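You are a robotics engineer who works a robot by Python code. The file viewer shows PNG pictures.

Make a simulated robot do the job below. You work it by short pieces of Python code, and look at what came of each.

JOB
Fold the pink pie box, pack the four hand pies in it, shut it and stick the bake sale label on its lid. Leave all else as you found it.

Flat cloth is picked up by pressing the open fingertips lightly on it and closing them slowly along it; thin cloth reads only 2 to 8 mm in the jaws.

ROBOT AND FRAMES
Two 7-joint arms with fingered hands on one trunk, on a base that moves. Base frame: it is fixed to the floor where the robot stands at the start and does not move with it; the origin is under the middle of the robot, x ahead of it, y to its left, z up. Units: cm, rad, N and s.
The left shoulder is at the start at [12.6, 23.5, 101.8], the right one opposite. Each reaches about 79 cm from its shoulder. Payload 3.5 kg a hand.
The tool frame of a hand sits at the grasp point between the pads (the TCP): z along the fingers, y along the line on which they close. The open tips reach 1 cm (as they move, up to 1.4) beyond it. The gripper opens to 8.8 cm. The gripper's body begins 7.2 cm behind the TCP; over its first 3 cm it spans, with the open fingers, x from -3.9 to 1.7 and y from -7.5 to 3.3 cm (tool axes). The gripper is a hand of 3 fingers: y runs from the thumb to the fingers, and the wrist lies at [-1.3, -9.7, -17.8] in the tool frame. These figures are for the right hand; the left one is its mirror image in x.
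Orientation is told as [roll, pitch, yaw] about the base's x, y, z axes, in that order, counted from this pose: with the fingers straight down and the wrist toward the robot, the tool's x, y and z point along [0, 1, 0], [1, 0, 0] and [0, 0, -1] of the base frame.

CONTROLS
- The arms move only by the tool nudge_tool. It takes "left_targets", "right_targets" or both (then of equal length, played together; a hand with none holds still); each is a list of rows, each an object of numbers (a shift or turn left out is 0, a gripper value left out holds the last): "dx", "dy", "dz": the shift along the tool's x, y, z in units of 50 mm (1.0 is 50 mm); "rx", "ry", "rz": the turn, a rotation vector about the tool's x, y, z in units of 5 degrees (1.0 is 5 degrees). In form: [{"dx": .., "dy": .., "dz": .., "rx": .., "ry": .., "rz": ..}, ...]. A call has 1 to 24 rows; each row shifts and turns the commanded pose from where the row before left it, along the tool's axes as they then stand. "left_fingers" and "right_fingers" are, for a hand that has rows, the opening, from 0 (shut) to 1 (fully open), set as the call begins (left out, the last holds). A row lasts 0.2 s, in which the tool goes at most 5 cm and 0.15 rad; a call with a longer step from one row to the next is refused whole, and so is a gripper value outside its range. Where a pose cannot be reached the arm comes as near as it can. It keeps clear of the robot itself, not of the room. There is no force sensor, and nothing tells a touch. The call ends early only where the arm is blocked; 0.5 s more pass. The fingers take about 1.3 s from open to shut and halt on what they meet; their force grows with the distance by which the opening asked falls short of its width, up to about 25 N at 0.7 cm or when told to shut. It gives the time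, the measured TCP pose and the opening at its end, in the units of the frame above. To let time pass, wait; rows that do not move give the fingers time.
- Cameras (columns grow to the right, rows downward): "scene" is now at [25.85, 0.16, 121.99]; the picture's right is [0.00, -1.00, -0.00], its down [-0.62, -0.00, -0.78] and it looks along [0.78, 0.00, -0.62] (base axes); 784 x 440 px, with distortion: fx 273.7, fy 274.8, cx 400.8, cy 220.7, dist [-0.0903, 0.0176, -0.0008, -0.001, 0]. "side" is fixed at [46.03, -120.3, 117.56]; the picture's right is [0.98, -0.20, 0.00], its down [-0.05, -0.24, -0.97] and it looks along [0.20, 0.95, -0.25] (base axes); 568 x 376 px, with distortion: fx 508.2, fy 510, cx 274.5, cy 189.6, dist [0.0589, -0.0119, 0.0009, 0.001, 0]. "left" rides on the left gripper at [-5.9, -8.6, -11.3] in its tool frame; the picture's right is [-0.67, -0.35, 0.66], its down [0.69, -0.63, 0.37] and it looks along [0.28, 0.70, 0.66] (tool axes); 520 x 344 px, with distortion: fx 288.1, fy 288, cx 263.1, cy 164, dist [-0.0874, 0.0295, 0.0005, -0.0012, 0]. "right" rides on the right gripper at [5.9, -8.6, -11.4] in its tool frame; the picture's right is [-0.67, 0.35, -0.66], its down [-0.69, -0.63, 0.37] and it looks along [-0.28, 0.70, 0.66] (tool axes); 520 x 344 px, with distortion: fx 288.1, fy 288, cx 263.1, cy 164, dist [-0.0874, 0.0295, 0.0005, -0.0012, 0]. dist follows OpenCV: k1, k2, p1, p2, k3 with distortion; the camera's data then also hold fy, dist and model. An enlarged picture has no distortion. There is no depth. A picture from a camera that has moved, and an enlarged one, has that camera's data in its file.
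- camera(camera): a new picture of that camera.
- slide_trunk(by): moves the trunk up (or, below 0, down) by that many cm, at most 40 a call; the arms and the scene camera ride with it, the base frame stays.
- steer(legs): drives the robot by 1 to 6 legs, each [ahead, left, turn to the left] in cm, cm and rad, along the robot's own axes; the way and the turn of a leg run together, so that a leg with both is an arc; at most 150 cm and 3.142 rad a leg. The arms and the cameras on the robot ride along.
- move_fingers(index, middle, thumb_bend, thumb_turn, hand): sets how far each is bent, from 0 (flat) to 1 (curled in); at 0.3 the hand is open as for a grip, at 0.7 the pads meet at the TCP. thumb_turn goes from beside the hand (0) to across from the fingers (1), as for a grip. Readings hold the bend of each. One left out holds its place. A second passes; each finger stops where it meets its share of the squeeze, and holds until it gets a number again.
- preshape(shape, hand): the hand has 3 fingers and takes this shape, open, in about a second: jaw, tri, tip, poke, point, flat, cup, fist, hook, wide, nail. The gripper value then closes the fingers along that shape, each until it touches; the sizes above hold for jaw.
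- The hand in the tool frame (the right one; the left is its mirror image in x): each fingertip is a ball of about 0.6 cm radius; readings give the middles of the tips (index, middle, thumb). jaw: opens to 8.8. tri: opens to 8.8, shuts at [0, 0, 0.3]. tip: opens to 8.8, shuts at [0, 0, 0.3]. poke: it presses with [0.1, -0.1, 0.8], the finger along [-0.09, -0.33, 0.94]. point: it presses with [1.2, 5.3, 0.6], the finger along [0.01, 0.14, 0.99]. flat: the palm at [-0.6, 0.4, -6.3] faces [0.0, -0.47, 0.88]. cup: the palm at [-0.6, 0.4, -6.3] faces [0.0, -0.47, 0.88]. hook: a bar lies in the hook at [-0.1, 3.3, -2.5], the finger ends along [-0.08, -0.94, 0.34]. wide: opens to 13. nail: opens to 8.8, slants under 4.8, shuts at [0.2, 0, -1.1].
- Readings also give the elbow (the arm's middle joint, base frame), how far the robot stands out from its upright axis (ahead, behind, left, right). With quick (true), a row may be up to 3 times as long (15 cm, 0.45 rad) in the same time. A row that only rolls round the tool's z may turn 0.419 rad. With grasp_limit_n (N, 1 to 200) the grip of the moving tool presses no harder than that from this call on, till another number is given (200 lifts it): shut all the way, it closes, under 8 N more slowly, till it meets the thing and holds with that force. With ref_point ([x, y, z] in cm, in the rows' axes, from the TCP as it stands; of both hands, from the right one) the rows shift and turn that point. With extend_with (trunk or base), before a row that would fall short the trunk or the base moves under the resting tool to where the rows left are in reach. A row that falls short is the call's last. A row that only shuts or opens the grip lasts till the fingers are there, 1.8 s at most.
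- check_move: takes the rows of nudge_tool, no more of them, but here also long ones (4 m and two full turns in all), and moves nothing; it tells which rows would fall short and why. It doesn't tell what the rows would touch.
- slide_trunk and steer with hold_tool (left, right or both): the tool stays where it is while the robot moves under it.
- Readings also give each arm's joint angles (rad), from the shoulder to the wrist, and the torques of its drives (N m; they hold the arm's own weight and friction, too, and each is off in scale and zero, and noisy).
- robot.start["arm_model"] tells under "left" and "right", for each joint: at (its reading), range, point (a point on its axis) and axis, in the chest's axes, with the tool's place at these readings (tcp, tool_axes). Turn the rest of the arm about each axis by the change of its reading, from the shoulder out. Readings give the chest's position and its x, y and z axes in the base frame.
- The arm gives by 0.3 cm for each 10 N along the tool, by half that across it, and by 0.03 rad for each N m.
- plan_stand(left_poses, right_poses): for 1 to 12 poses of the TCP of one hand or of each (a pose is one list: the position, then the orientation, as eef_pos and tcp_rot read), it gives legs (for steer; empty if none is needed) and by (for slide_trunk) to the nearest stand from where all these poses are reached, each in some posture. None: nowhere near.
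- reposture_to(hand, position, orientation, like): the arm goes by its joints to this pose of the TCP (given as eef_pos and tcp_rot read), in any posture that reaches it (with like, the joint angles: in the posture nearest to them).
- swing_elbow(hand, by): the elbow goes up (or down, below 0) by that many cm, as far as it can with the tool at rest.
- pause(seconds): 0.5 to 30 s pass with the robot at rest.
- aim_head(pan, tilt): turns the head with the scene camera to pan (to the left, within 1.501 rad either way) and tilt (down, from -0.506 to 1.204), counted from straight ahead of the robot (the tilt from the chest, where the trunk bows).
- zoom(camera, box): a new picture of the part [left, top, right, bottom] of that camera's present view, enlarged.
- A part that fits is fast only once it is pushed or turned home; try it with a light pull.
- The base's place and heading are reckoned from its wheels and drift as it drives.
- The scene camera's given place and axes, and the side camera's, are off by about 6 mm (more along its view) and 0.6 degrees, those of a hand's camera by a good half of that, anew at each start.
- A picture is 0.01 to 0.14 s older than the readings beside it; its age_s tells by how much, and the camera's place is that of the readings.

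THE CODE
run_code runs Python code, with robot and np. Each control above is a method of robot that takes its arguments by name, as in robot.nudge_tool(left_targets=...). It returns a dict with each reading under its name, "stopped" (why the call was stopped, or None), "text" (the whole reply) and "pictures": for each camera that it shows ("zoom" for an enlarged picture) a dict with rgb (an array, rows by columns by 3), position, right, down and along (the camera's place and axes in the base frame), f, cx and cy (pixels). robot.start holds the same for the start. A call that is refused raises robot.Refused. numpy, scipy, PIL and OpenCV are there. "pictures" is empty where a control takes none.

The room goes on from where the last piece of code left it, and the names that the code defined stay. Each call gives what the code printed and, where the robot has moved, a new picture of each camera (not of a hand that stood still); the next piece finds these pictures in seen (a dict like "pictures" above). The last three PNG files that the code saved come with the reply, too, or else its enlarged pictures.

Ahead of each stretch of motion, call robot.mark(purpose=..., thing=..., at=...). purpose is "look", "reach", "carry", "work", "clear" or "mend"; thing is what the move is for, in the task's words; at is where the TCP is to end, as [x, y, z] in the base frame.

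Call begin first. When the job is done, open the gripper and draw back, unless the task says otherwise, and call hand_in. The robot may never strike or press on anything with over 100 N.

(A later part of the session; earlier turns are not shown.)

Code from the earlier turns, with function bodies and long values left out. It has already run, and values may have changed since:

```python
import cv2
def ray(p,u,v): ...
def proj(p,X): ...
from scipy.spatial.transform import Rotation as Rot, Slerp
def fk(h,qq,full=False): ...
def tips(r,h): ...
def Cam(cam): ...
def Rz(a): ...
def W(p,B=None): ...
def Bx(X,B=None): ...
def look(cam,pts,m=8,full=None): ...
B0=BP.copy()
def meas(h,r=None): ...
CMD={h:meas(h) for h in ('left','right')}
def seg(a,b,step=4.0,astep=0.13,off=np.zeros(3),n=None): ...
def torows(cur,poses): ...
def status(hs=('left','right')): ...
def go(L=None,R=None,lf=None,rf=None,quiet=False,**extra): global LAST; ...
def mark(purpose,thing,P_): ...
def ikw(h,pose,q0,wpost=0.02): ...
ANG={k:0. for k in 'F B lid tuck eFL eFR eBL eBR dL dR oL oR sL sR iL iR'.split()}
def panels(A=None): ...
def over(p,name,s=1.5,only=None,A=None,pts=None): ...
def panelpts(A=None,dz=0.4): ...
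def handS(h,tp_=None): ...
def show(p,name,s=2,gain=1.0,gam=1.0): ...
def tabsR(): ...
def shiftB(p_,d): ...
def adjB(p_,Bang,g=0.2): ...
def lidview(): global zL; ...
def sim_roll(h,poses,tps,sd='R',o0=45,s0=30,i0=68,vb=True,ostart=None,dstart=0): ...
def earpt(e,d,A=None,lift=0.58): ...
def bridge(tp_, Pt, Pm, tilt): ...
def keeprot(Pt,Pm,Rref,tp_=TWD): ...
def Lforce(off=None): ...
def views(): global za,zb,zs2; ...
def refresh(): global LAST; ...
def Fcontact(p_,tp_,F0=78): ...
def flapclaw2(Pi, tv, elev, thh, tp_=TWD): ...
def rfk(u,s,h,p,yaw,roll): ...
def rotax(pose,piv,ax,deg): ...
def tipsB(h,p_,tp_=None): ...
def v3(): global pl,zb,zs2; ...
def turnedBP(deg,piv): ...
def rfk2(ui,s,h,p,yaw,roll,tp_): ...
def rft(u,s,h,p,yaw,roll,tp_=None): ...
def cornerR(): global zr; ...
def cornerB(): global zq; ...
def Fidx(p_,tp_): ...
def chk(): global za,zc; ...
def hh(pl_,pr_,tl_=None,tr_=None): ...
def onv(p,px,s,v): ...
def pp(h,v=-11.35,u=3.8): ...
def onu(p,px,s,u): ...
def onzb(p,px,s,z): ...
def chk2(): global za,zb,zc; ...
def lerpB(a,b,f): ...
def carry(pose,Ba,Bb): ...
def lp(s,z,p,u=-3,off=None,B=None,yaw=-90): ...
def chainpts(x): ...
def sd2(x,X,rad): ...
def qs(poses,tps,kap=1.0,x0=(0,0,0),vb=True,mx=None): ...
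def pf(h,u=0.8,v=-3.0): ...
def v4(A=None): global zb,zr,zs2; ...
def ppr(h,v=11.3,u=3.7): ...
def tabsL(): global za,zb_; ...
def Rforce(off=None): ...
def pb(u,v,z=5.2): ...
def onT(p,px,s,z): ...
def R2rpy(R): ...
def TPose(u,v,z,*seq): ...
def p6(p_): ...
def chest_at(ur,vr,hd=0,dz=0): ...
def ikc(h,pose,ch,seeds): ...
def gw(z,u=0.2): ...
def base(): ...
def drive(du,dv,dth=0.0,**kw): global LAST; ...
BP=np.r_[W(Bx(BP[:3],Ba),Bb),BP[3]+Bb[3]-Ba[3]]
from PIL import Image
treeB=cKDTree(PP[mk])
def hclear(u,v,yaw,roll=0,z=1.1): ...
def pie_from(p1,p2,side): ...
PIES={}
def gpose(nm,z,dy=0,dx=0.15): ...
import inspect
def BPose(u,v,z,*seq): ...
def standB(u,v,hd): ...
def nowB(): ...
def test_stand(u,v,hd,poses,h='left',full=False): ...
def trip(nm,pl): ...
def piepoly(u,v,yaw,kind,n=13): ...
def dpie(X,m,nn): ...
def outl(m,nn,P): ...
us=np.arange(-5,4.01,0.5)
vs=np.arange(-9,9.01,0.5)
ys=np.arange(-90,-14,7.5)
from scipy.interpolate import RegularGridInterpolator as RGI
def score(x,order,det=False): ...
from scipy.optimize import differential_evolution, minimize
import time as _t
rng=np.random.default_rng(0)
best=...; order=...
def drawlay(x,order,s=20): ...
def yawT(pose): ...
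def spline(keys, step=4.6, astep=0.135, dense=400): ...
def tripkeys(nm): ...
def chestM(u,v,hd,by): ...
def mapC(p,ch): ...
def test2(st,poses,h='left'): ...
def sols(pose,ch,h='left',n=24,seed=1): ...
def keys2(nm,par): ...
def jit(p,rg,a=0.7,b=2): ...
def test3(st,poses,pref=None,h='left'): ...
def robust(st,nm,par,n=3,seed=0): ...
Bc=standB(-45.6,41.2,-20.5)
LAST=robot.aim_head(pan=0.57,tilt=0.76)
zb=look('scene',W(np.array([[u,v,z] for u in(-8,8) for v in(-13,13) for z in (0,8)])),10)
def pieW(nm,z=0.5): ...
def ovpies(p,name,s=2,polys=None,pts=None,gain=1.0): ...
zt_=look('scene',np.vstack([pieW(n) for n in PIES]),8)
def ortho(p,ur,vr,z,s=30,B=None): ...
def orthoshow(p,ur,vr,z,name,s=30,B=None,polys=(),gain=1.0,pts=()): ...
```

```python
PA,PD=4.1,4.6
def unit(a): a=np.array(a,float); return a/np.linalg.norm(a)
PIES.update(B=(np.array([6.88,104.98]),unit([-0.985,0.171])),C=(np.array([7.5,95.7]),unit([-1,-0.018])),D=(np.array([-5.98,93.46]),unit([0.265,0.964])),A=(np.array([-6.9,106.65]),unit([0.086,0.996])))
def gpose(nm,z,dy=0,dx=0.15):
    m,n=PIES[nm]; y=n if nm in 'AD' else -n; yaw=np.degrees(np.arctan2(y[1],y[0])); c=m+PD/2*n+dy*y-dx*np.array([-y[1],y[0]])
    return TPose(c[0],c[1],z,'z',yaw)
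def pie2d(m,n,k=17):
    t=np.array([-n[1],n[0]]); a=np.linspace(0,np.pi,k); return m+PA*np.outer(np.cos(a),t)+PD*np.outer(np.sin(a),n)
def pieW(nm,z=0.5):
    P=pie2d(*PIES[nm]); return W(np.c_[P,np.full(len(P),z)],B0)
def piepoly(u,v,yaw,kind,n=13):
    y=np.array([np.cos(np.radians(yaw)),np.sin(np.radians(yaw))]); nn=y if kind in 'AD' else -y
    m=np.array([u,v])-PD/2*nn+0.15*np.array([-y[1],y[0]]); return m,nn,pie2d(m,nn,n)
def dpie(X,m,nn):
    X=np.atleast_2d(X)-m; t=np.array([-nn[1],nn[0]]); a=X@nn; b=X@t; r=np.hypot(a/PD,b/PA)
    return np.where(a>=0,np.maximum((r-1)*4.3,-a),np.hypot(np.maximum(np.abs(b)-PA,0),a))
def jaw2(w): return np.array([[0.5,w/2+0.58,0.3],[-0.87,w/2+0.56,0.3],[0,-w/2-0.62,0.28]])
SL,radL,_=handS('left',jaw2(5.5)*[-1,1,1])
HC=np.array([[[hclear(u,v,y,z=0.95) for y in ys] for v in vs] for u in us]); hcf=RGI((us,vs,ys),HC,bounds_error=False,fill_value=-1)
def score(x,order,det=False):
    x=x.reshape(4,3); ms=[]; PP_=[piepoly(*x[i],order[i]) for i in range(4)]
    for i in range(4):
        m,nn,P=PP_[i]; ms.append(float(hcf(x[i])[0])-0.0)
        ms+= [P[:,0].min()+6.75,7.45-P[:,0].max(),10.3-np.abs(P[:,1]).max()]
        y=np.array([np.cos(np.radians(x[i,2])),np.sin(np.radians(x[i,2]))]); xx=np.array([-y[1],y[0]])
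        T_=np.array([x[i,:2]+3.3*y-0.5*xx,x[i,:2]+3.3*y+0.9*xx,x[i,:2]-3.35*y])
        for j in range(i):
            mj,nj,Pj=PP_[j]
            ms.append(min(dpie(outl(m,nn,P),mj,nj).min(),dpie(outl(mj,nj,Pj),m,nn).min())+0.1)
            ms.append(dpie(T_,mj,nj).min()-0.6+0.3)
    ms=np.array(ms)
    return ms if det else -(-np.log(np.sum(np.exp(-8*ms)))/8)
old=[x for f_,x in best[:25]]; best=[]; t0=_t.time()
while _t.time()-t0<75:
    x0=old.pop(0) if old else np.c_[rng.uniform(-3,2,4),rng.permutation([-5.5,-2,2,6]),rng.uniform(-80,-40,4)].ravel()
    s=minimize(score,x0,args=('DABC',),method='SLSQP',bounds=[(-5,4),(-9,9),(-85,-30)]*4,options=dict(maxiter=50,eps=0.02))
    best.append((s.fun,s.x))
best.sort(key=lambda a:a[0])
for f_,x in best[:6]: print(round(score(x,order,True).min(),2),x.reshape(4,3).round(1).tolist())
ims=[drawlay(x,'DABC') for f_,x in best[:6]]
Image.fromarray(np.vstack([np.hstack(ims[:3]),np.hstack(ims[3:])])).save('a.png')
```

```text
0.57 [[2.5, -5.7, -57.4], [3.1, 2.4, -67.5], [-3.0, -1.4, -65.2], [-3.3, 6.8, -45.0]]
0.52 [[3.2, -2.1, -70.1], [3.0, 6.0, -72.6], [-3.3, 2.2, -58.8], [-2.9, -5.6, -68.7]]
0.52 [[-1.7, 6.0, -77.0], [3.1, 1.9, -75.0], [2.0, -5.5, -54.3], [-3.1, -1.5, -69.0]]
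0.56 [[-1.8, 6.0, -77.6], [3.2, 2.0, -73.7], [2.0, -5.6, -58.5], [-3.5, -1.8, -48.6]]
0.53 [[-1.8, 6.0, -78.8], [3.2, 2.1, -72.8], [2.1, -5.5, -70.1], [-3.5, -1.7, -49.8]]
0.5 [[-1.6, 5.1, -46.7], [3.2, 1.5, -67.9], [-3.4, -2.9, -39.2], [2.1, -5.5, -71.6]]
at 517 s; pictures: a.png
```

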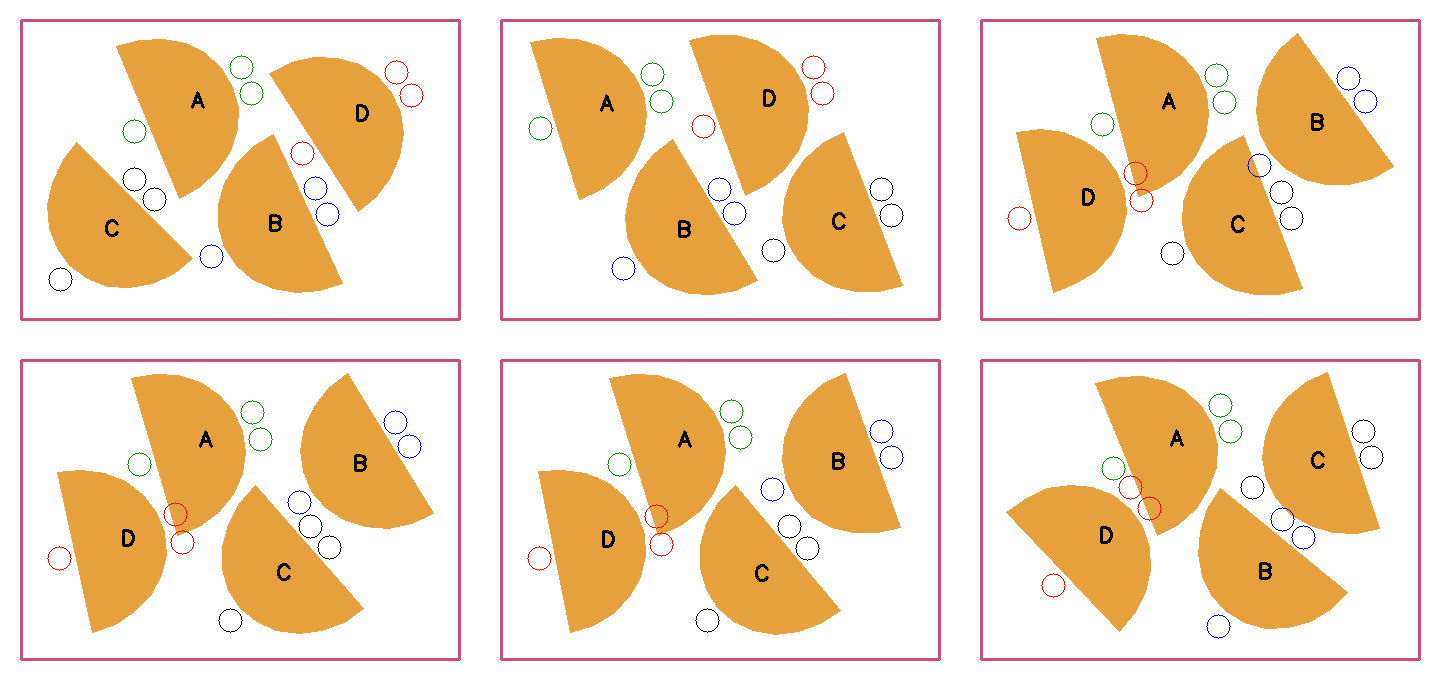

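```python
LAY={'D':(2.5,-5.7,-57.4),'A':(3.1,2.4,-67.5),'B':(-3.0,-1.4,-65.2),'C':(-3.3,6.8,-45.0)}
def chk(poses,h='left'):
    t=robot.check_move(**{h+'_targets':torows(CMD[h],poses)})['text'].split('\n')[0]
    return 'ok' if 'every row' in t else t[t.find('(row')+1:t.find(' rad')].replace(' at its end (1 is at the shoulder)','').replace('short by ','').replace('joint ','j')
print(Bx(CMD['left'][0],B0),yawT(CMD['left']))
for via in [(-2.6,80.4,14,44),(0,80,14,30),(0,75,15,44),(-2,84,13,44)]:
    v_=TPose(*via[:3],'z',via[3]); L=spline([CMD['left'],v_,gpose('D',11),gpose('D',5)],astep=0.145)
    k=keys2('D',(4,14,.3,.58,0))
    print(via,len(L),chk(L[:24]),chk(L[1::2]+[L[-1]]+k))
```

```text
[ 3.953 54.226 15.77 ] -75.04153268683822
(-2.6, 80.4, 14, 44) 20 row 7: j5, 7; 0.4 cm and 0.035 row 4: j5, 7; 2.4 cm and 0.175
(0, 80, 14, 30) 20 row 9: j5, 7; 1.4 cm and 0.105 row 5: j5, 7; 3.6 cm and 0.244
(0, 75, 15, 44) 21 row 7: j5, 7; 0.8 cm and 0.105 row 4: j5, 7; 2.4 cm and 0.244
(-2, 84, 13, 44) 20 row 9: j5, 7; 1.3 cm and 0.105 row 5: j5, 7; 3.6 cm and 0.244
at 517 s; pictures: scene, side
```

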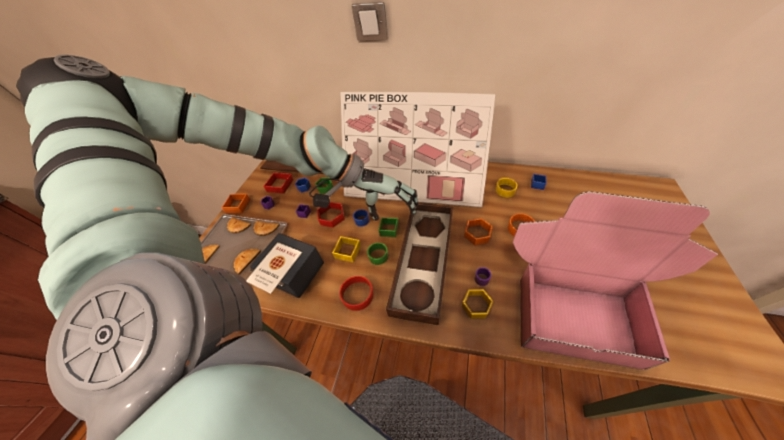

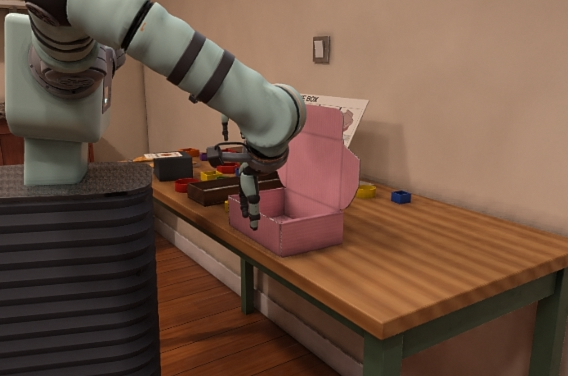

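```python
def chestNow():
    return np.array(LAST['chest position']),Rot.from_matrix(np.array(LAST['chest axes']).T).as_matrix()
def jpath(qa,qb,n,h='left',pa=None,pb=None):
    cp,cR=chestNow(); F=lambda q:(cp+cR@fk(h,q)[0],cR@Rot.from_matrix(fk(h,q)[1]).as_matrix())
    out=[]; fa,fb=F(qa),F(qb)
    for s in np.linspace(0,1,n+1)[1:]:
        P_,R=F(qa+(qb-qa)*s)
        if pa is not None:
            P_=P_+(1-s)*(pa[0]-fa[0])+s*(pb[0]-fb[0])
            R=Rot.from_rotvec((1-s)*Rot.from_matrix(pa[1]@fa[1].T).as_rotvec()+s*Rot.from_matrix(pb[1]@fb[1].T).as_rotvec()).as_matrix()@R
        out.append((P_,R))
    return out
def tiltof(p): return np.degrees(np.arccos(-p[1][2,2]))
qa=np.array(LAST['left_joint angles']); tgt=gpose('D',13)
for q0 in [[1.2,1.7,-2.2,1.9,0.9,-0.7,2.7],[0.3,1.6,-1.2,1.9,1.0,-0.9,2.5],[-0.3,1.4,-0.4,1.9,1.0,-1.0,2.4]]:
    qb,e1,e2=ikw('left',tgt,q0); L=jpath(qa,qb,18,pa=CMD['left'],pb=tgt)
    print(qb.round(2),round(e1,2),chk(L)); 
    print([(*Bx(p[0],B0).round(0),round(yawT(p)),round(tiltof(p))) for p in L[1::3]].__repr__().replace('np.float64',''))
    k=keys2('D',(4,14,.3,.58,0)); print('   ',chk(L[1::2]+k))
```

```text
[ 1.17  2.28 -1.89  2.07  1.22 -1.11  2.42] 0.0 ok
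[(6.0, 56.0, 16.0, -57, 15), (9.0, 61.0, 15.0, -31, 18), (10.0, 69.0, 13.0, -4, 18), (8.0, 78.0, 12.0, 21, 15), (4.0, 86.0, 12.0, 45, 10), (-3.0, 94.0, 12.0, 67, 3)]
    ok
[ 0.27  2.28 -1.22  2.07  1.19 -0.8   2.57] 0.0 ok
[(5.0, 56.0, 14.0, -56, 16), (6.0, 62.0, 12.0, -29, 21), (6.0, 70.0, 10.0, -2, 23), (5.0, 79.0, 9.0, 23, 19), (1.0, 87.0, 10.0, 47, 13), (-4.0, 94.0, 12.0, 68, 4)]
    ok
[-0.95  1.25  0.74  2.02  1.31 -1.71  2.27] 0.0 ok
[(7.0, 51.0, 15.0, -64, 17), (10.0, 49.0, 14.0, -42, 24), (13.0, 52.0, 12.0, -14, 28), (13.0, 62.0, 9.0, 14, 25), (8.0, 76.0, 7.0, 41, 17), (-1.0, 91.0, 10.0, 67, 5)]
    ok
at 517 s; pictures: scene, side
```

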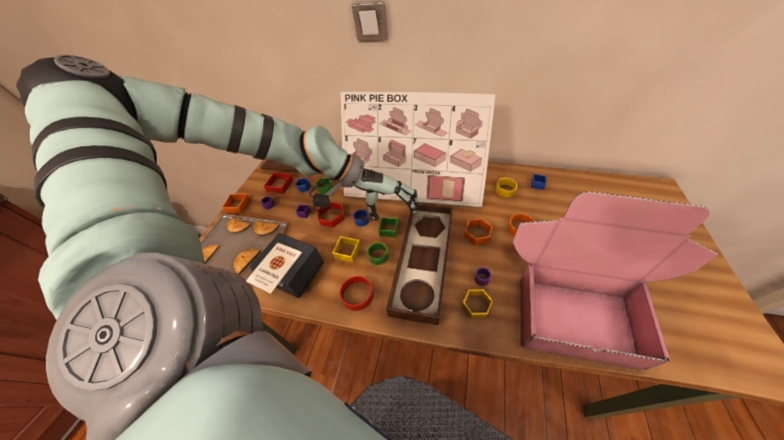

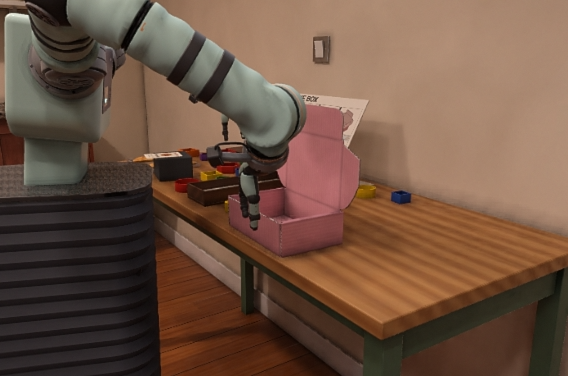

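```python
qb,e1,e2=ikw('left',tgt,[1.2,1.7,-2.2,1.9,0.9,-0.7,2.7]); L=jpath(qa,qb,20,pa=CMD['left'],pb=tgt)
L=L+[gpose('D',8.6),gpose('D',4.5)]
def rowmax(L,h='left'):
    rw=torows(CMD[h],L); return round(max(5*np.linalg.norm([r['dx'],r['dy'],r['dz']]) for r in rw),2),round(max(np.radians(5)*np.linalg.norm([r['rx'],r['ry'],r['rz']]) for r in rw),3)
print(rowmax(L),chk(L))
if chk(L)=='ok':
    mark('reach','hand pie',L[-1][0]); go(L)
    pl=Cam('left'); tp_=tips(LAST,'left'); dn=tp_.copy(); dn[:,2]=B0[2]+0.5
    ovpies(pl,'a.png',2,pts=dn); 
    orthoshow(pl,(-13,2),(88,103),0.5,'b.png',40,polys=[pieW('D')],pts=tp_)
```

```text
(4.4, 0.138) ok
t 523.0
left tcp [-1.68 83.17  4.28] err [ 0.18 -0.21 -0.22] [ 0.1  0.1 -0. ] w 6.86 bend [0.39, 0.39, 0.39, 0.98]
   tips [[-0.31, 86.97, 3.98], [-1.6, 87.23, 3.98], [-2.58, 79.21, 4.0]] tq [1.27, 5.76, 2.62, -1.45, -0.17, -0.32, 0.12] q [1.26, 2.03, -2.22, 1.96, 0.96, -0.98, 2.71] elb [-19.  76.  47.]
right tcp [-21.74 -25.19  14.54] err [-0.01  0.04  0.03] [0. 0. 0.] w 3.56 bend [0.54, 0.53, 0.54, 1.0]
   tips [[-21.41, -22.73, 14.37], [-20.06, -23.09, 14.38], [-22.44, -27.7, 14.16]] tq [3.95, 1.28, 4.17, -1.15, 0.29, 0.24, -0.06] q [1.71, 1.86, -2.15, 1.7, -0.88, 1.32, 0.81] elb [-46. -26.  47.]
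at 523 s; pictures: scene, left, side, a.png, b.png
```

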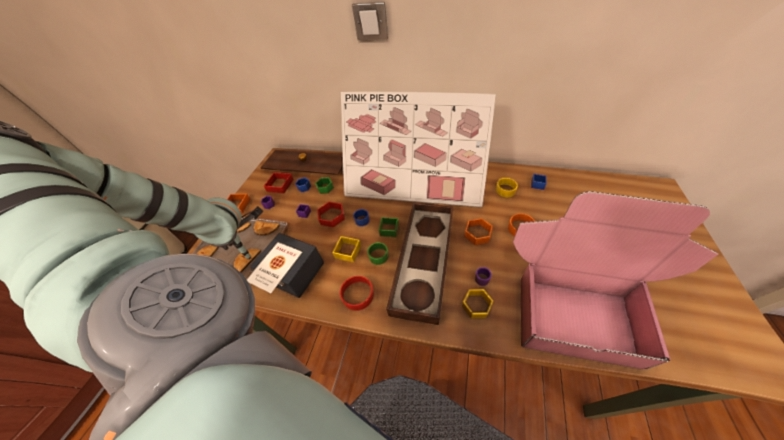

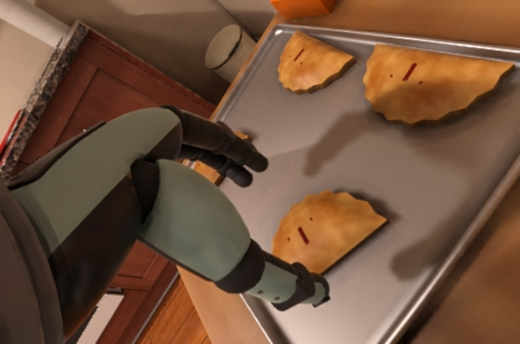

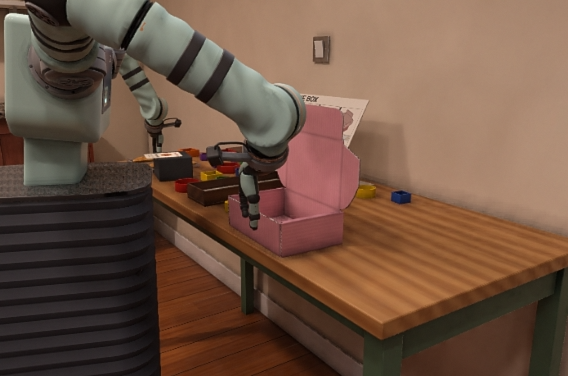

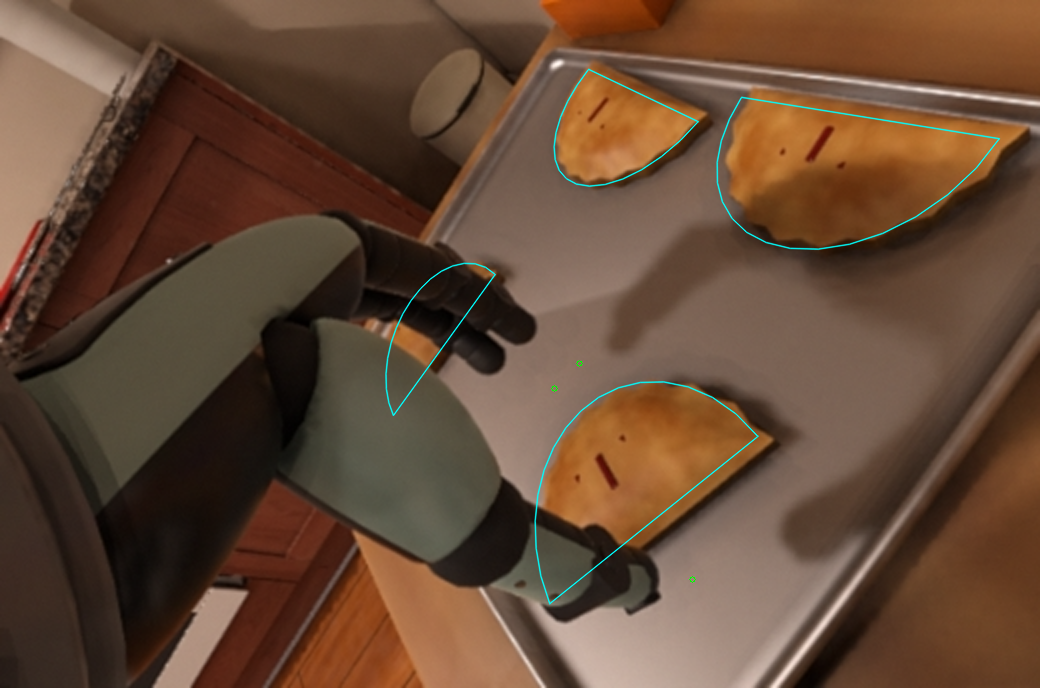

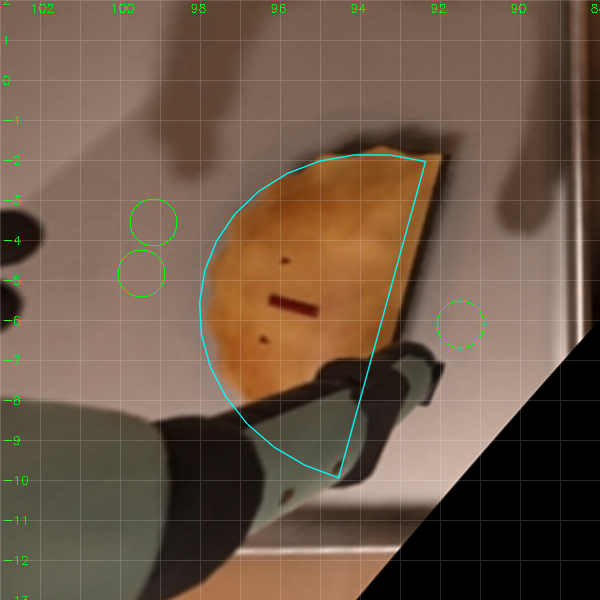

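```python
for nm in PIES: PIES[nm]=(PIES[nm][0]+[0.2,-0.35],PIES[nm][1])
zbc=look('left',np.vstack([pieW('B'),pieW('C')]),14); ovpies(zbc,'a.png',1.5)
orthoshow(zbc,(0,10),(87,112),0.5,'b.png',50,polys=[pieW('B'),pieW('C')])
pl1=pl; print(Bx(pl['position'],B0))
status(('left',))
```

```text
[-1.565 85.511 15.577]
left tcp [-1.68 83.17  4.28] err [ 0.18 -0.21 -0.22] [ 0.1  0.1 -0. ] w 6.86 bend [0.39, 0.39, 0.39, 0.98]
   tips [[-0.31, 86.97, 3.98], [-1.6, 87.23, 3.98], [-2.58, 79.21, 4.0]] tq [1.27, 5.76, 2.62, -1.45, -0.17, -0.32, 0.12] q [1.26, 2.03, -2.22, 1.96, 0.96, -0.98, 2.71] elb [-19.  76.  47.]
at 523 s; pictures: a.png, b.png
```

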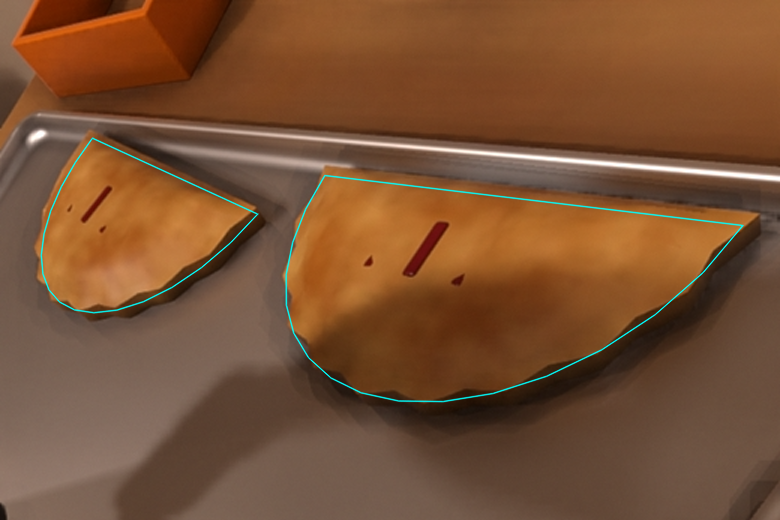

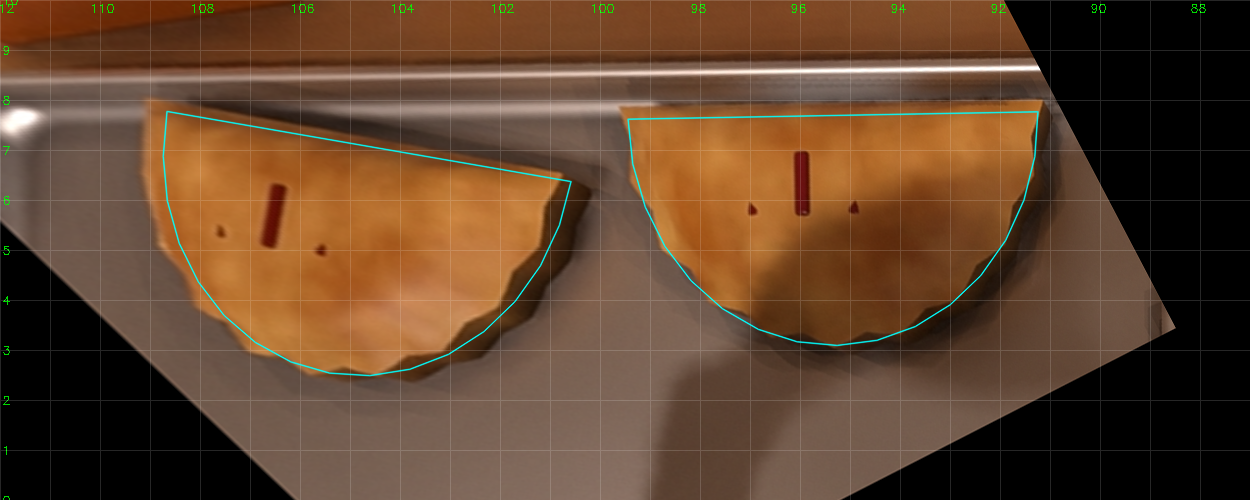

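```python
def tri2(obs):
    A_=np.zeros((3,3)); b_=np.zeros(3); rs=[]
    for p,px,s in obs:
        o,d=ray(p,(px[0]+.5)/s-.5,(px[1]+.5)/s-.5); d=d/np.linalg.norm(d); M=np.eye(3)-np.outer(d,d); A_+=M; b_+=M@o; rs.append((M,o))
    X=np.linalg.solve(A_,b_); return X,[round(float(np.linalg.norm(M@(X-o))),2) for M,o in rs]
for a_,b_ in [((545,80),(91,130)),((728,143),(256,207)),((772,115),(324,165)),((990,140),(758,212)),((835,157),(425,250)),((571,135),(97,204))]:
    X,e=tri2([(zt_,a_,1.5),(zbc,b_,1.5)]); print(Bx(X,B0).round(2),e)
X,e=tri2([(zt_,(812,372),1.5),(pl1,(774,438),2)]); print(Bx(X,B0).round(2),e)
# scale check: corner-to-corner length against assumed height
for z in (0.3,0.5,0.75,1.0):
    print(z,[round(float(np.linalg.norm(onT(p,a,1.5,z)-onT(p,b,1.5,z))),2) for p,a,b in [(zbc,(91,130),(256,207)),(zbc,(324,165),(758,212)),(zt_,(545,80),(728,143)),(zt_,(772,115),(990,140))]])
```

```text
[  8.3  109.91  -0.25] [0.19, 0.19]
[  8.3  104.02  -2.82] [0.06, 0.06]
[ 10.1  103.28  -3.21] [0.18, 0.18]
[ 7.28 90.84  1.35] [0.18, 0.18]
[ 5.44 95.16  1.78] [0.22, 0.22]
[  5.77 106.8    0.18] [0.09, 0.09]
[-1.91 92.04  0.66] [0.15, 0.15]
0.3 [8.45, 8.57, 8.5, 8.24]
0.5 [8.34, 8.46, 8.47, 8.22]
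0.75 [8.2, 8.32, 8.43, 8.18]
1.0 [8.06, 8.18, 8.39, 8.15]
at 523 s; pictures: none, as the robot has not moved
```

```python
def sh(p,d,B=None): return (p[0]+Rz((B0 if B is None else B)[3])@np.array(d,float),p[1])
L=[sh(gpose('D',2.3),[-0.15,0.15,0]),sh(gpose('D',1.0),[-0.15,0.15,0])]
mark('reach','hand pie',L[-1][0]); go(L,quiet=True); status(('left',))
def tipzoom(name,h='left',m=45,gain=1.3):
    z_=look(h,tips(LAST,h),m); show(z_,name,1.5,gain); return z_
tipzoom('a.png')
```

```text
left tcp [-1.56 82.95  1.13] err [ 0.25 -0.22  0.13] [ 0.3 -0.   0.1] w 6.85 bend [0.39, 0.38, 0.39, 0.98]
   tips [[-0.2, 86.76, 0.85], [-1.54, 87.21, 0.9], [-2.45, 78.99, 0.83]] tq [0.98, 4.73, 0.92, -0.08, 0.37, 0.37, 0.03] q [1.2, 1.9, -2.26, 1.89, 0.87, -0.93, 2.86] elb [-16.  76.  46.]
at 524 s; pictures: scene, left, side, a.png
```

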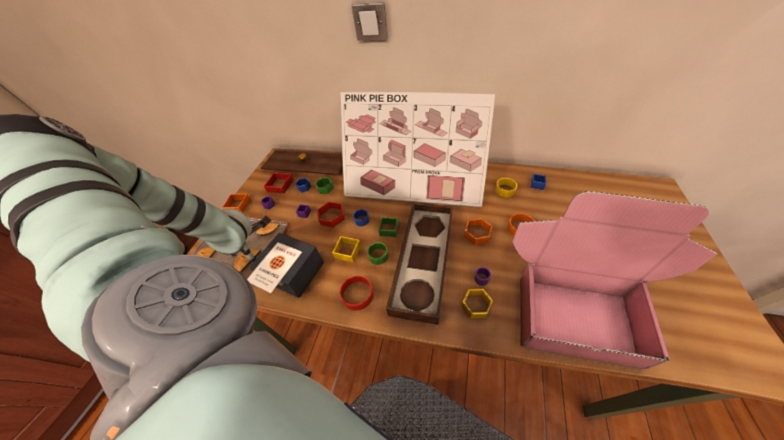

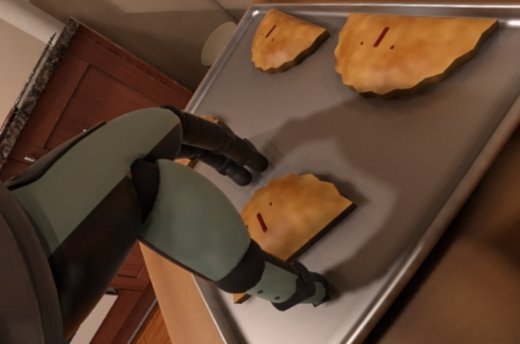

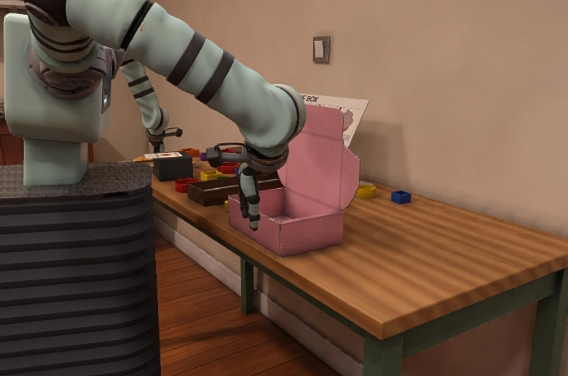

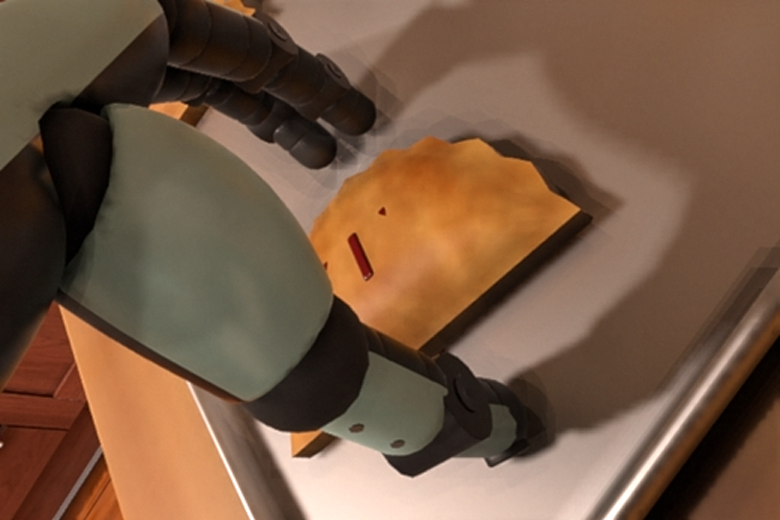

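```python
g_=sh(CMD['left'],[0,0,0.22])
mark('reach','hand pie',g_[0]); go([g_]*4,lf=0.3,quiet=True,grasp_limit_n=5); status(('left',)); print(LAST['time'])
tipzoom('a.png')
```

```text
left tcp [-1.54 82.96  1.19] err [ 0.26 -0.22 -0.03] [0.2 0.  0.1] w 4.06 bend [0.54, 0.53, 0.51, 1.0]
   tips [[-0.54, 85.16, 0.86], [-1.84, 85.62, 0.88], [-2.21, 80.17, 0.94]] tq [1.73, 5.12, 1.96, -0.42, -0.04, 0.17, 0.08] q [1.2, 1.91, -2.25, 1.9, 0.88, -0.93, 2.85] elb [-16.  75.  46.]
525.2
at 525 s; pictures: scene, left, side, a.png
```

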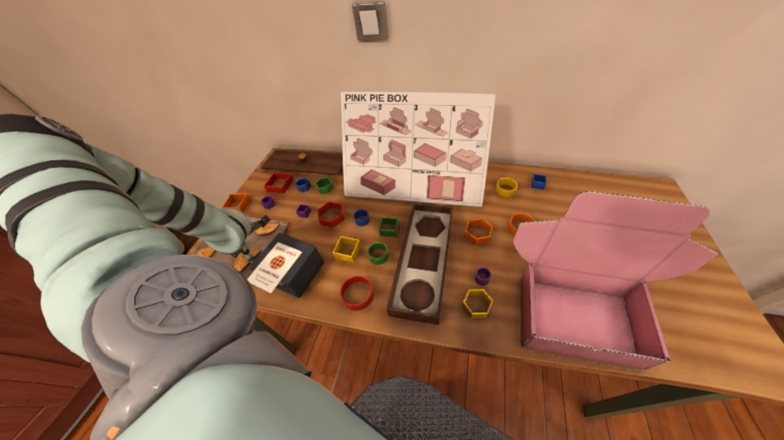

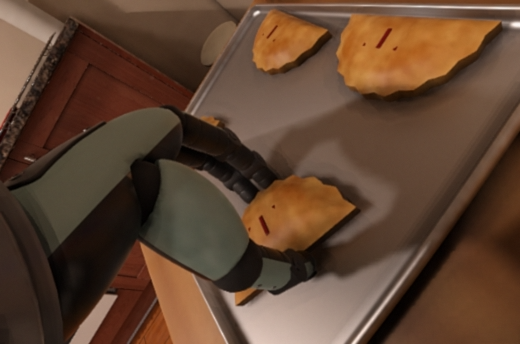

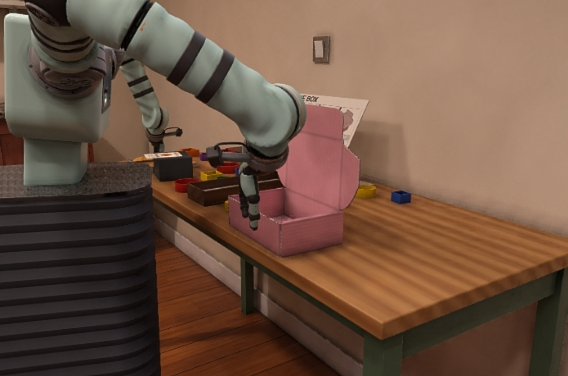

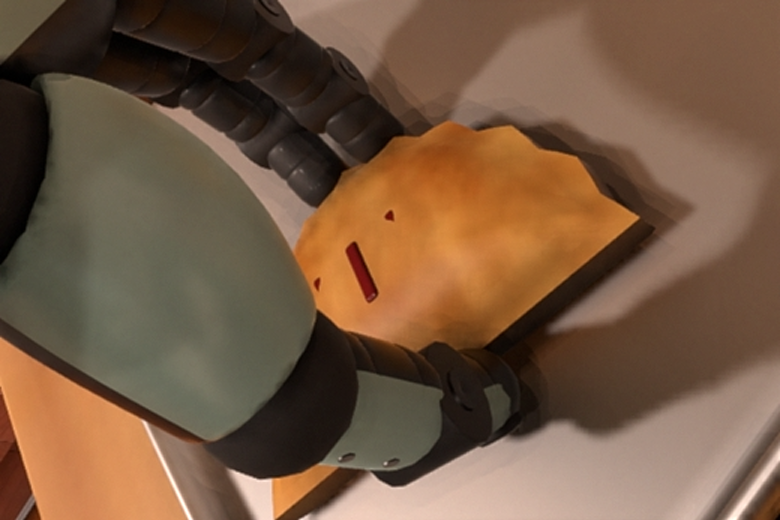

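```python
g0=CMD['left']; L=[sh(g0,[0,0,z]) for z in (0.7,1.8,3.2)]
mark('carry','hand pie',L[-1][0]); go(L,quiet=True); status(('left',)); print(LAST['time'])
zh=tipzoom('a.png')
```

```text
left tcp [-1.57 83.08  4.32] err [ 0.23 -0.09 -0.1 ] [ 0.   0.1 -0. ] w 3.99 bend [0.54, 0.53, 0.52, 1.0]
   tips [[-0.57, 85.15, 4.04], [-1.86, 85.74, 4.0], [-2.25, 80.3, 4.08]] tq [1.37, 6.79, 2.95, -1.4, -0.22, -0.28, 0.08] q [1.24, 2.03, -2.19, 1.96, 0.96, -0.98, 2.71] elb [-19.  76.  47.]
526.9
at 527 s; pictures: scene, left, side, a.png
```

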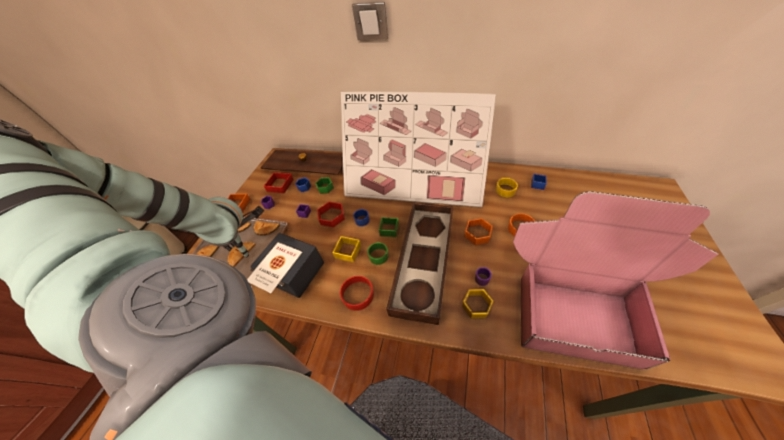

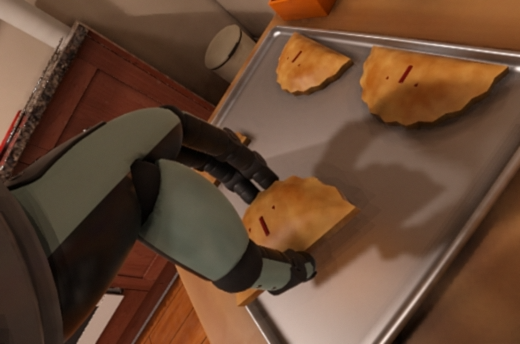

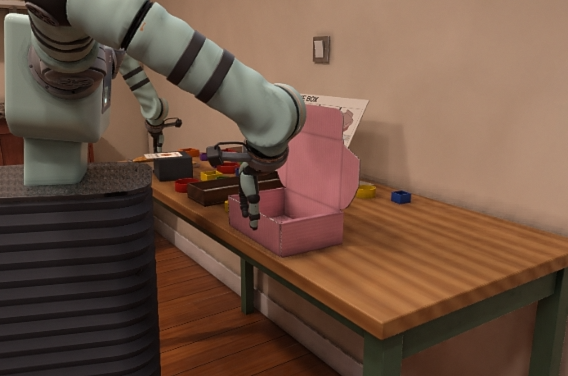

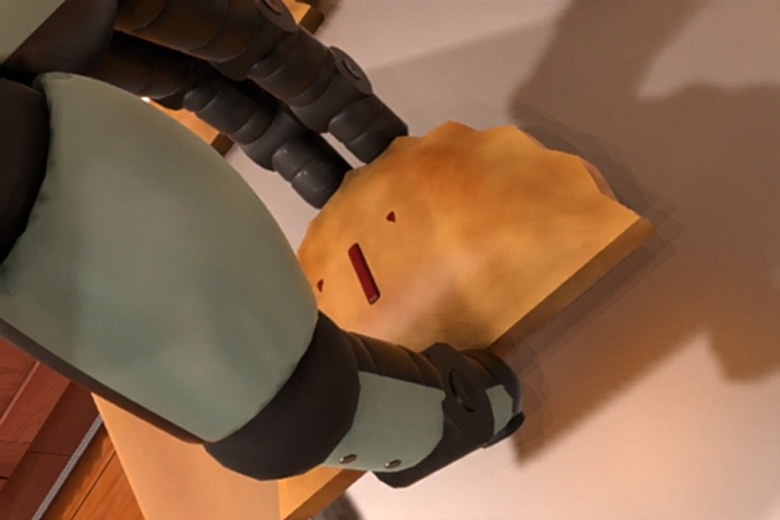

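```python
def boxtree():
    pn=panelpts(ANG) if 'A' in inspect.signature(panelpts).parameters or True else None
    return pn
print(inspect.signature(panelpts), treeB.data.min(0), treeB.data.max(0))
def pathclear(L,kind=None,w=4.2):
    S,rad,nm=handS('left',jaw2(w)*[-1,1,1]); 
    if kind:
        sgn=1 if kind in 'AD' else -1; P=pie2d(np.array([-sgn*PD/2,0.15]),np.array([sgn,0.])); P=np.vstack([P,np.linspace(P[0],P[-1],7)])
        S=np.vstack([S,np.c_[P[:,1],P[:,0],np.full(len(P),0.6)]]); rad=np.r_[rad,np.full(len(P),0.3)]; nm=list(nm)+['pie']*len(P)
    out=[]; cur=CMD['left']
    for p in L:
        best=(99,'')
        for q_ in seg(cur,p,n=4):
            d=treeB.query(Bx(q_[0]+S@q_[1].T))[0]-rad; i=d.argmin()
            if d[i]<best[0]: best=(round(float(d[i]),1),nm[i])
        out.append(best); cur=p
    return [(i,)+o for i,o in enumerate(out) if o[0]<4]
def carrykeys(nm,start,par=(4,13,.3,.58,0),zend=10.0):
    um,zm,f1,f2,tl=par; pl_=LAY[nm]; y0=yawT(start); y1=pl_[2]-2.1; s0=Bx(start[0],B0)
    return [start,TPose(s0[0]+0.3,s0[1]-0.7,10.5,'z',y0-4),TPose(um-1,78,zm,'y',-tl,'z',y0+(y1-y0)*f1),TPose(um,52,zm,'y',-tl,'z',y0+(y1-y0)*f2),BPose(-0.5,19,12.5,'z',y0+(y1-y0)*0.88),BPose(pl_[0]*0.6,pl_[1]+3,11.8,'z',pl_[2]+2),BPose(pl_[0],pl_[1],zend,'z',pl_[2])]
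k=carrykeys('D',CMD['left']); L=spline(k,step=4.9,astep=0.145)
print(len(L),rowmax(L),chk(L[:24]),chk(L[1::2]+[L[-1],BPose(*LAY['D'][:2],1.0,'z',LAY['D'][2])]),pathclear(L,'D'))
print([tuple(Bx(p[0],B0).round(0)) for p in L[:8]].__repr__().replace('np.float64',''))
```

```text
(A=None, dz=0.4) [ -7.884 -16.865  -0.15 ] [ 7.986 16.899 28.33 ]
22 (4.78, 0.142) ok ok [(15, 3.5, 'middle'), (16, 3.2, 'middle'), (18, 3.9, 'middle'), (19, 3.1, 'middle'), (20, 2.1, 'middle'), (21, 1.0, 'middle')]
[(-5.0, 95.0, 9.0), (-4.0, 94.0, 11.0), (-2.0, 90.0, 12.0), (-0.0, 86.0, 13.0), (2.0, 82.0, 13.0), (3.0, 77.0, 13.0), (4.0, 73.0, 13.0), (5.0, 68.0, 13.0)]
at 527 s; pictures: scene, side
```

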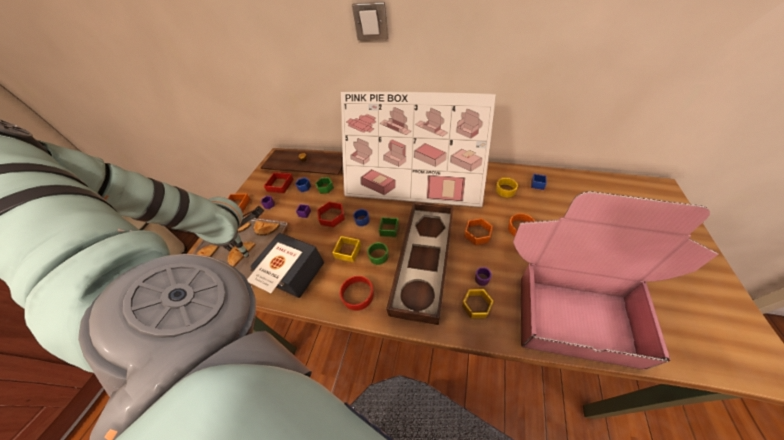

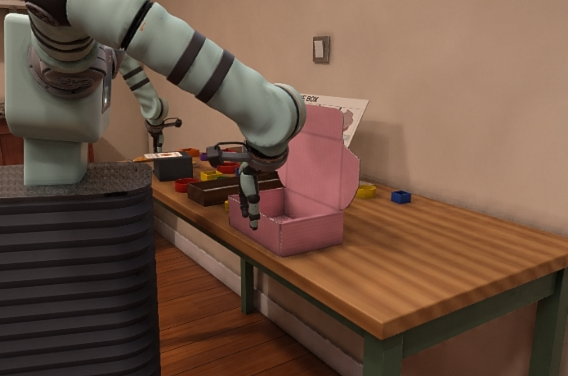

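```python
k=carrykeys('D',CMD['left']); k[-1]=BPose(1.8,-5.3,10.0,'z',LAY['D'][2]); k[-2]=BPose(0.9,-1.8,11.8,'z',LAY['D'][2]+2); L=spline(k,step=4.9,astep=0.145)
assert chk(L)=='ok'
mark('carry','hand pie',BPose(*LAY['D'][:2],1.0)[0]); go(L,quiet=True); status(('left',)); print(LAST['time'])
pl=Cam('left'); over(pl,'a.png',2,only=['base','floor','F','B','iL','iR','lid'] )
print(list(panels(None).keys()))
```

```text
left tcp [ 1.84 -5.27  9.99] err [ 0.04  0.03 -0.01] [ 0.2 -0.   0.1] w 3.96 bend [0.55, 0.53, 0.51, 1.0]
   tips [[2.63, -7.42, 9.7], [3.95, -6.91, 9.67], [0.18, -2.77, 9.75]] tq [13.77, 4.16, 5.51, -0.19, -0.22, 0.17, 0.12] q [1.62, 0.16, -1.52, 1.24, 1.26, -1.03, 1.26] elb [-1. 32. 35.]
531.8
['base', 'F', 'B', 'lid', 'tuck', 'eFL', 'eBL', 'dL', 'oL', 'sL', 'iL', 'slotL1', 'slotL-1', 'eFR', 'eBR', 'dR', 'oR', 'sR', 'iR', 'slotR1', 'slotR-1']
at 532 s; pictures: scene, left, side, a.png
```

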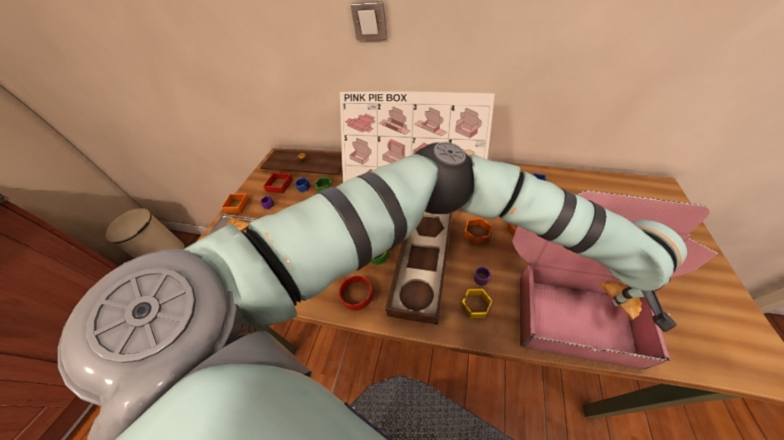

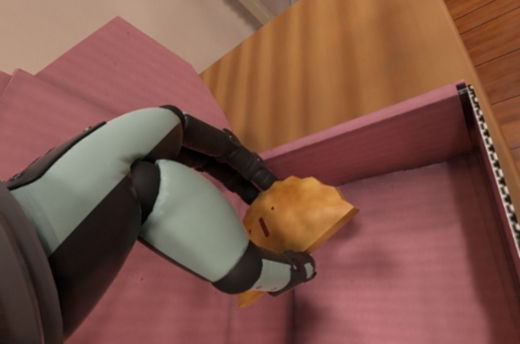

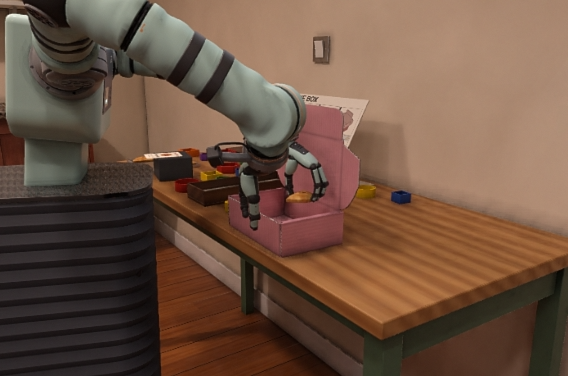

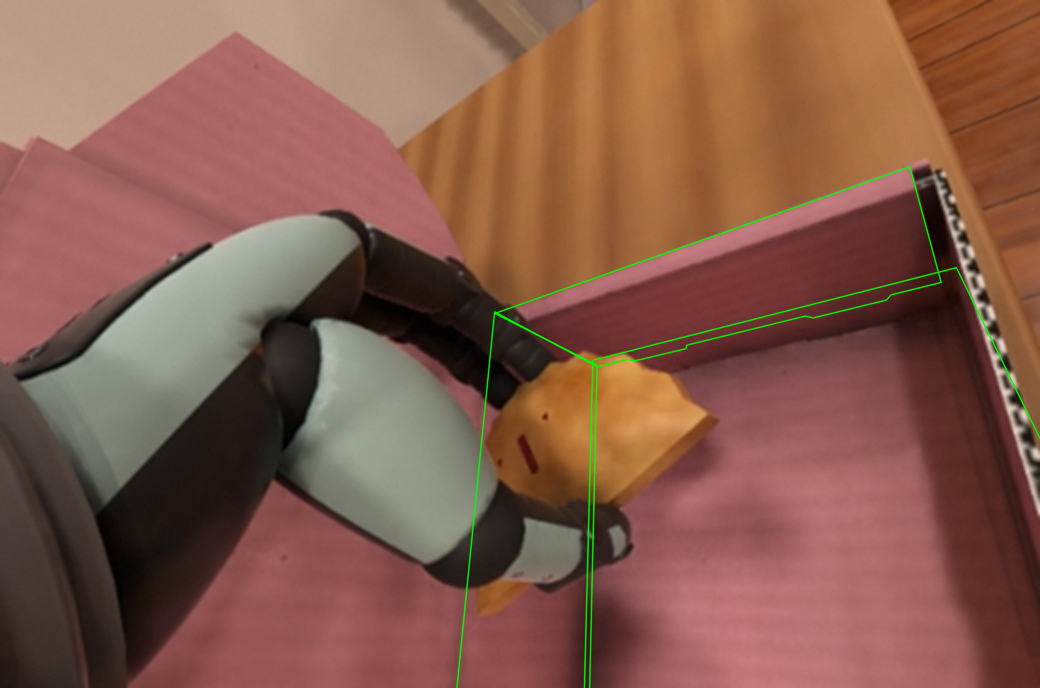

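```python
def onB(p,px,s,z):
    o,d=ray(p,(px[0]+.5)/s-.5,(px[1]+.5)/s-.5); o=Bx(o); d=d@Rz(BP[3]); return o+d*(z-o[2])/d[2]
print(Bx(pl['position']).round(1))
for px,z in [((540,328),7.3),((910,190),7.3),((690,372),0),((890,322),0),((600,276),7.4),((920,162),7.4),((940,178),7.0),((1035,500),7.0),((585,680),0),((590,600),0),((945,310),0)]: print(px,onB(pl,px,2,z).round(2))
print({k:np.round(v,2).tolist() for k,v in panels(None).items() if k in('iR','sR','slotR1','base')})
orthoshow(pl,(-9,9),(-14,4),0,'a.png',40,B=BP,gain=1.5); orthoshow(pl,(-9,9),(-14,4),7.3,'b.png',40,B=BP,gain=1.5)
```

```text
[-7.8 -1.  21.3]
(540, 328) [ 4.68 -9.85  7.3 ]
(910, 190) [ -7.22 -10.47   7.3 ]
(690, 372) [  2.5  -10.12   0.  ]
(890, 322) [ -5.27 -10.37   0.  ]
(600, 276) [  2.01 -11.06   7.4 ]
(920, 162) [ -7.6 -11.1   7.4]
(940, 178) [ -7.89 -10.74   7.  ]
(1035, 500) [-7.85 -3.06  7.  ]
(585, 680) [7.6  2.01 0.  ]
(590, 600) [ 7.46 -0.99  0.  ]
(945, 310) [ -6.97 -10.36   0.  ]
{'base': [[-7.62, -11.82, 0.0], [-7.62, 11.82, 0.0], [7.62, 11.82, 0.0], [7.62, -11.82, 0.0], [-7.62, -11.82, 0.0]], 'sR': [[-7.35, -11.79, 6.83], [-7.35, -11.13, 6.95], [7.35, -11.13, 6.95], [7.35, -11.79, 6.83], [-7.35, -11.79, 6.83]], 'iR': [[-7.35, -11.31, 7.1], [-7.08, -11.31, 0.22], [-5.5, -11.31, 0.22], [-5.3, -11.31, -0.1], [-2.7, -11.31, -0.1], [-2.5, -11.31, 0.22], [2.5, -11.31, 0.22], [2.7, -11.31, -0.1], [5.3, -11.31, -0.1], [5.5, -11.31, 0.22], [7.08, -11.31, 0.22], [7.35, -11.31, 7.1], [-7.35, -11.31, 7.1]], 'slotR1': [[2.47, -10.93, 0.0], [2.47, -11.38, 0.0], [5.62, -11.38, 0.0], [5.62, -10.93, 0.0], [2.47, -10.93, 0.0]]}
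at 532 s; pictures: a.png, b.png
```

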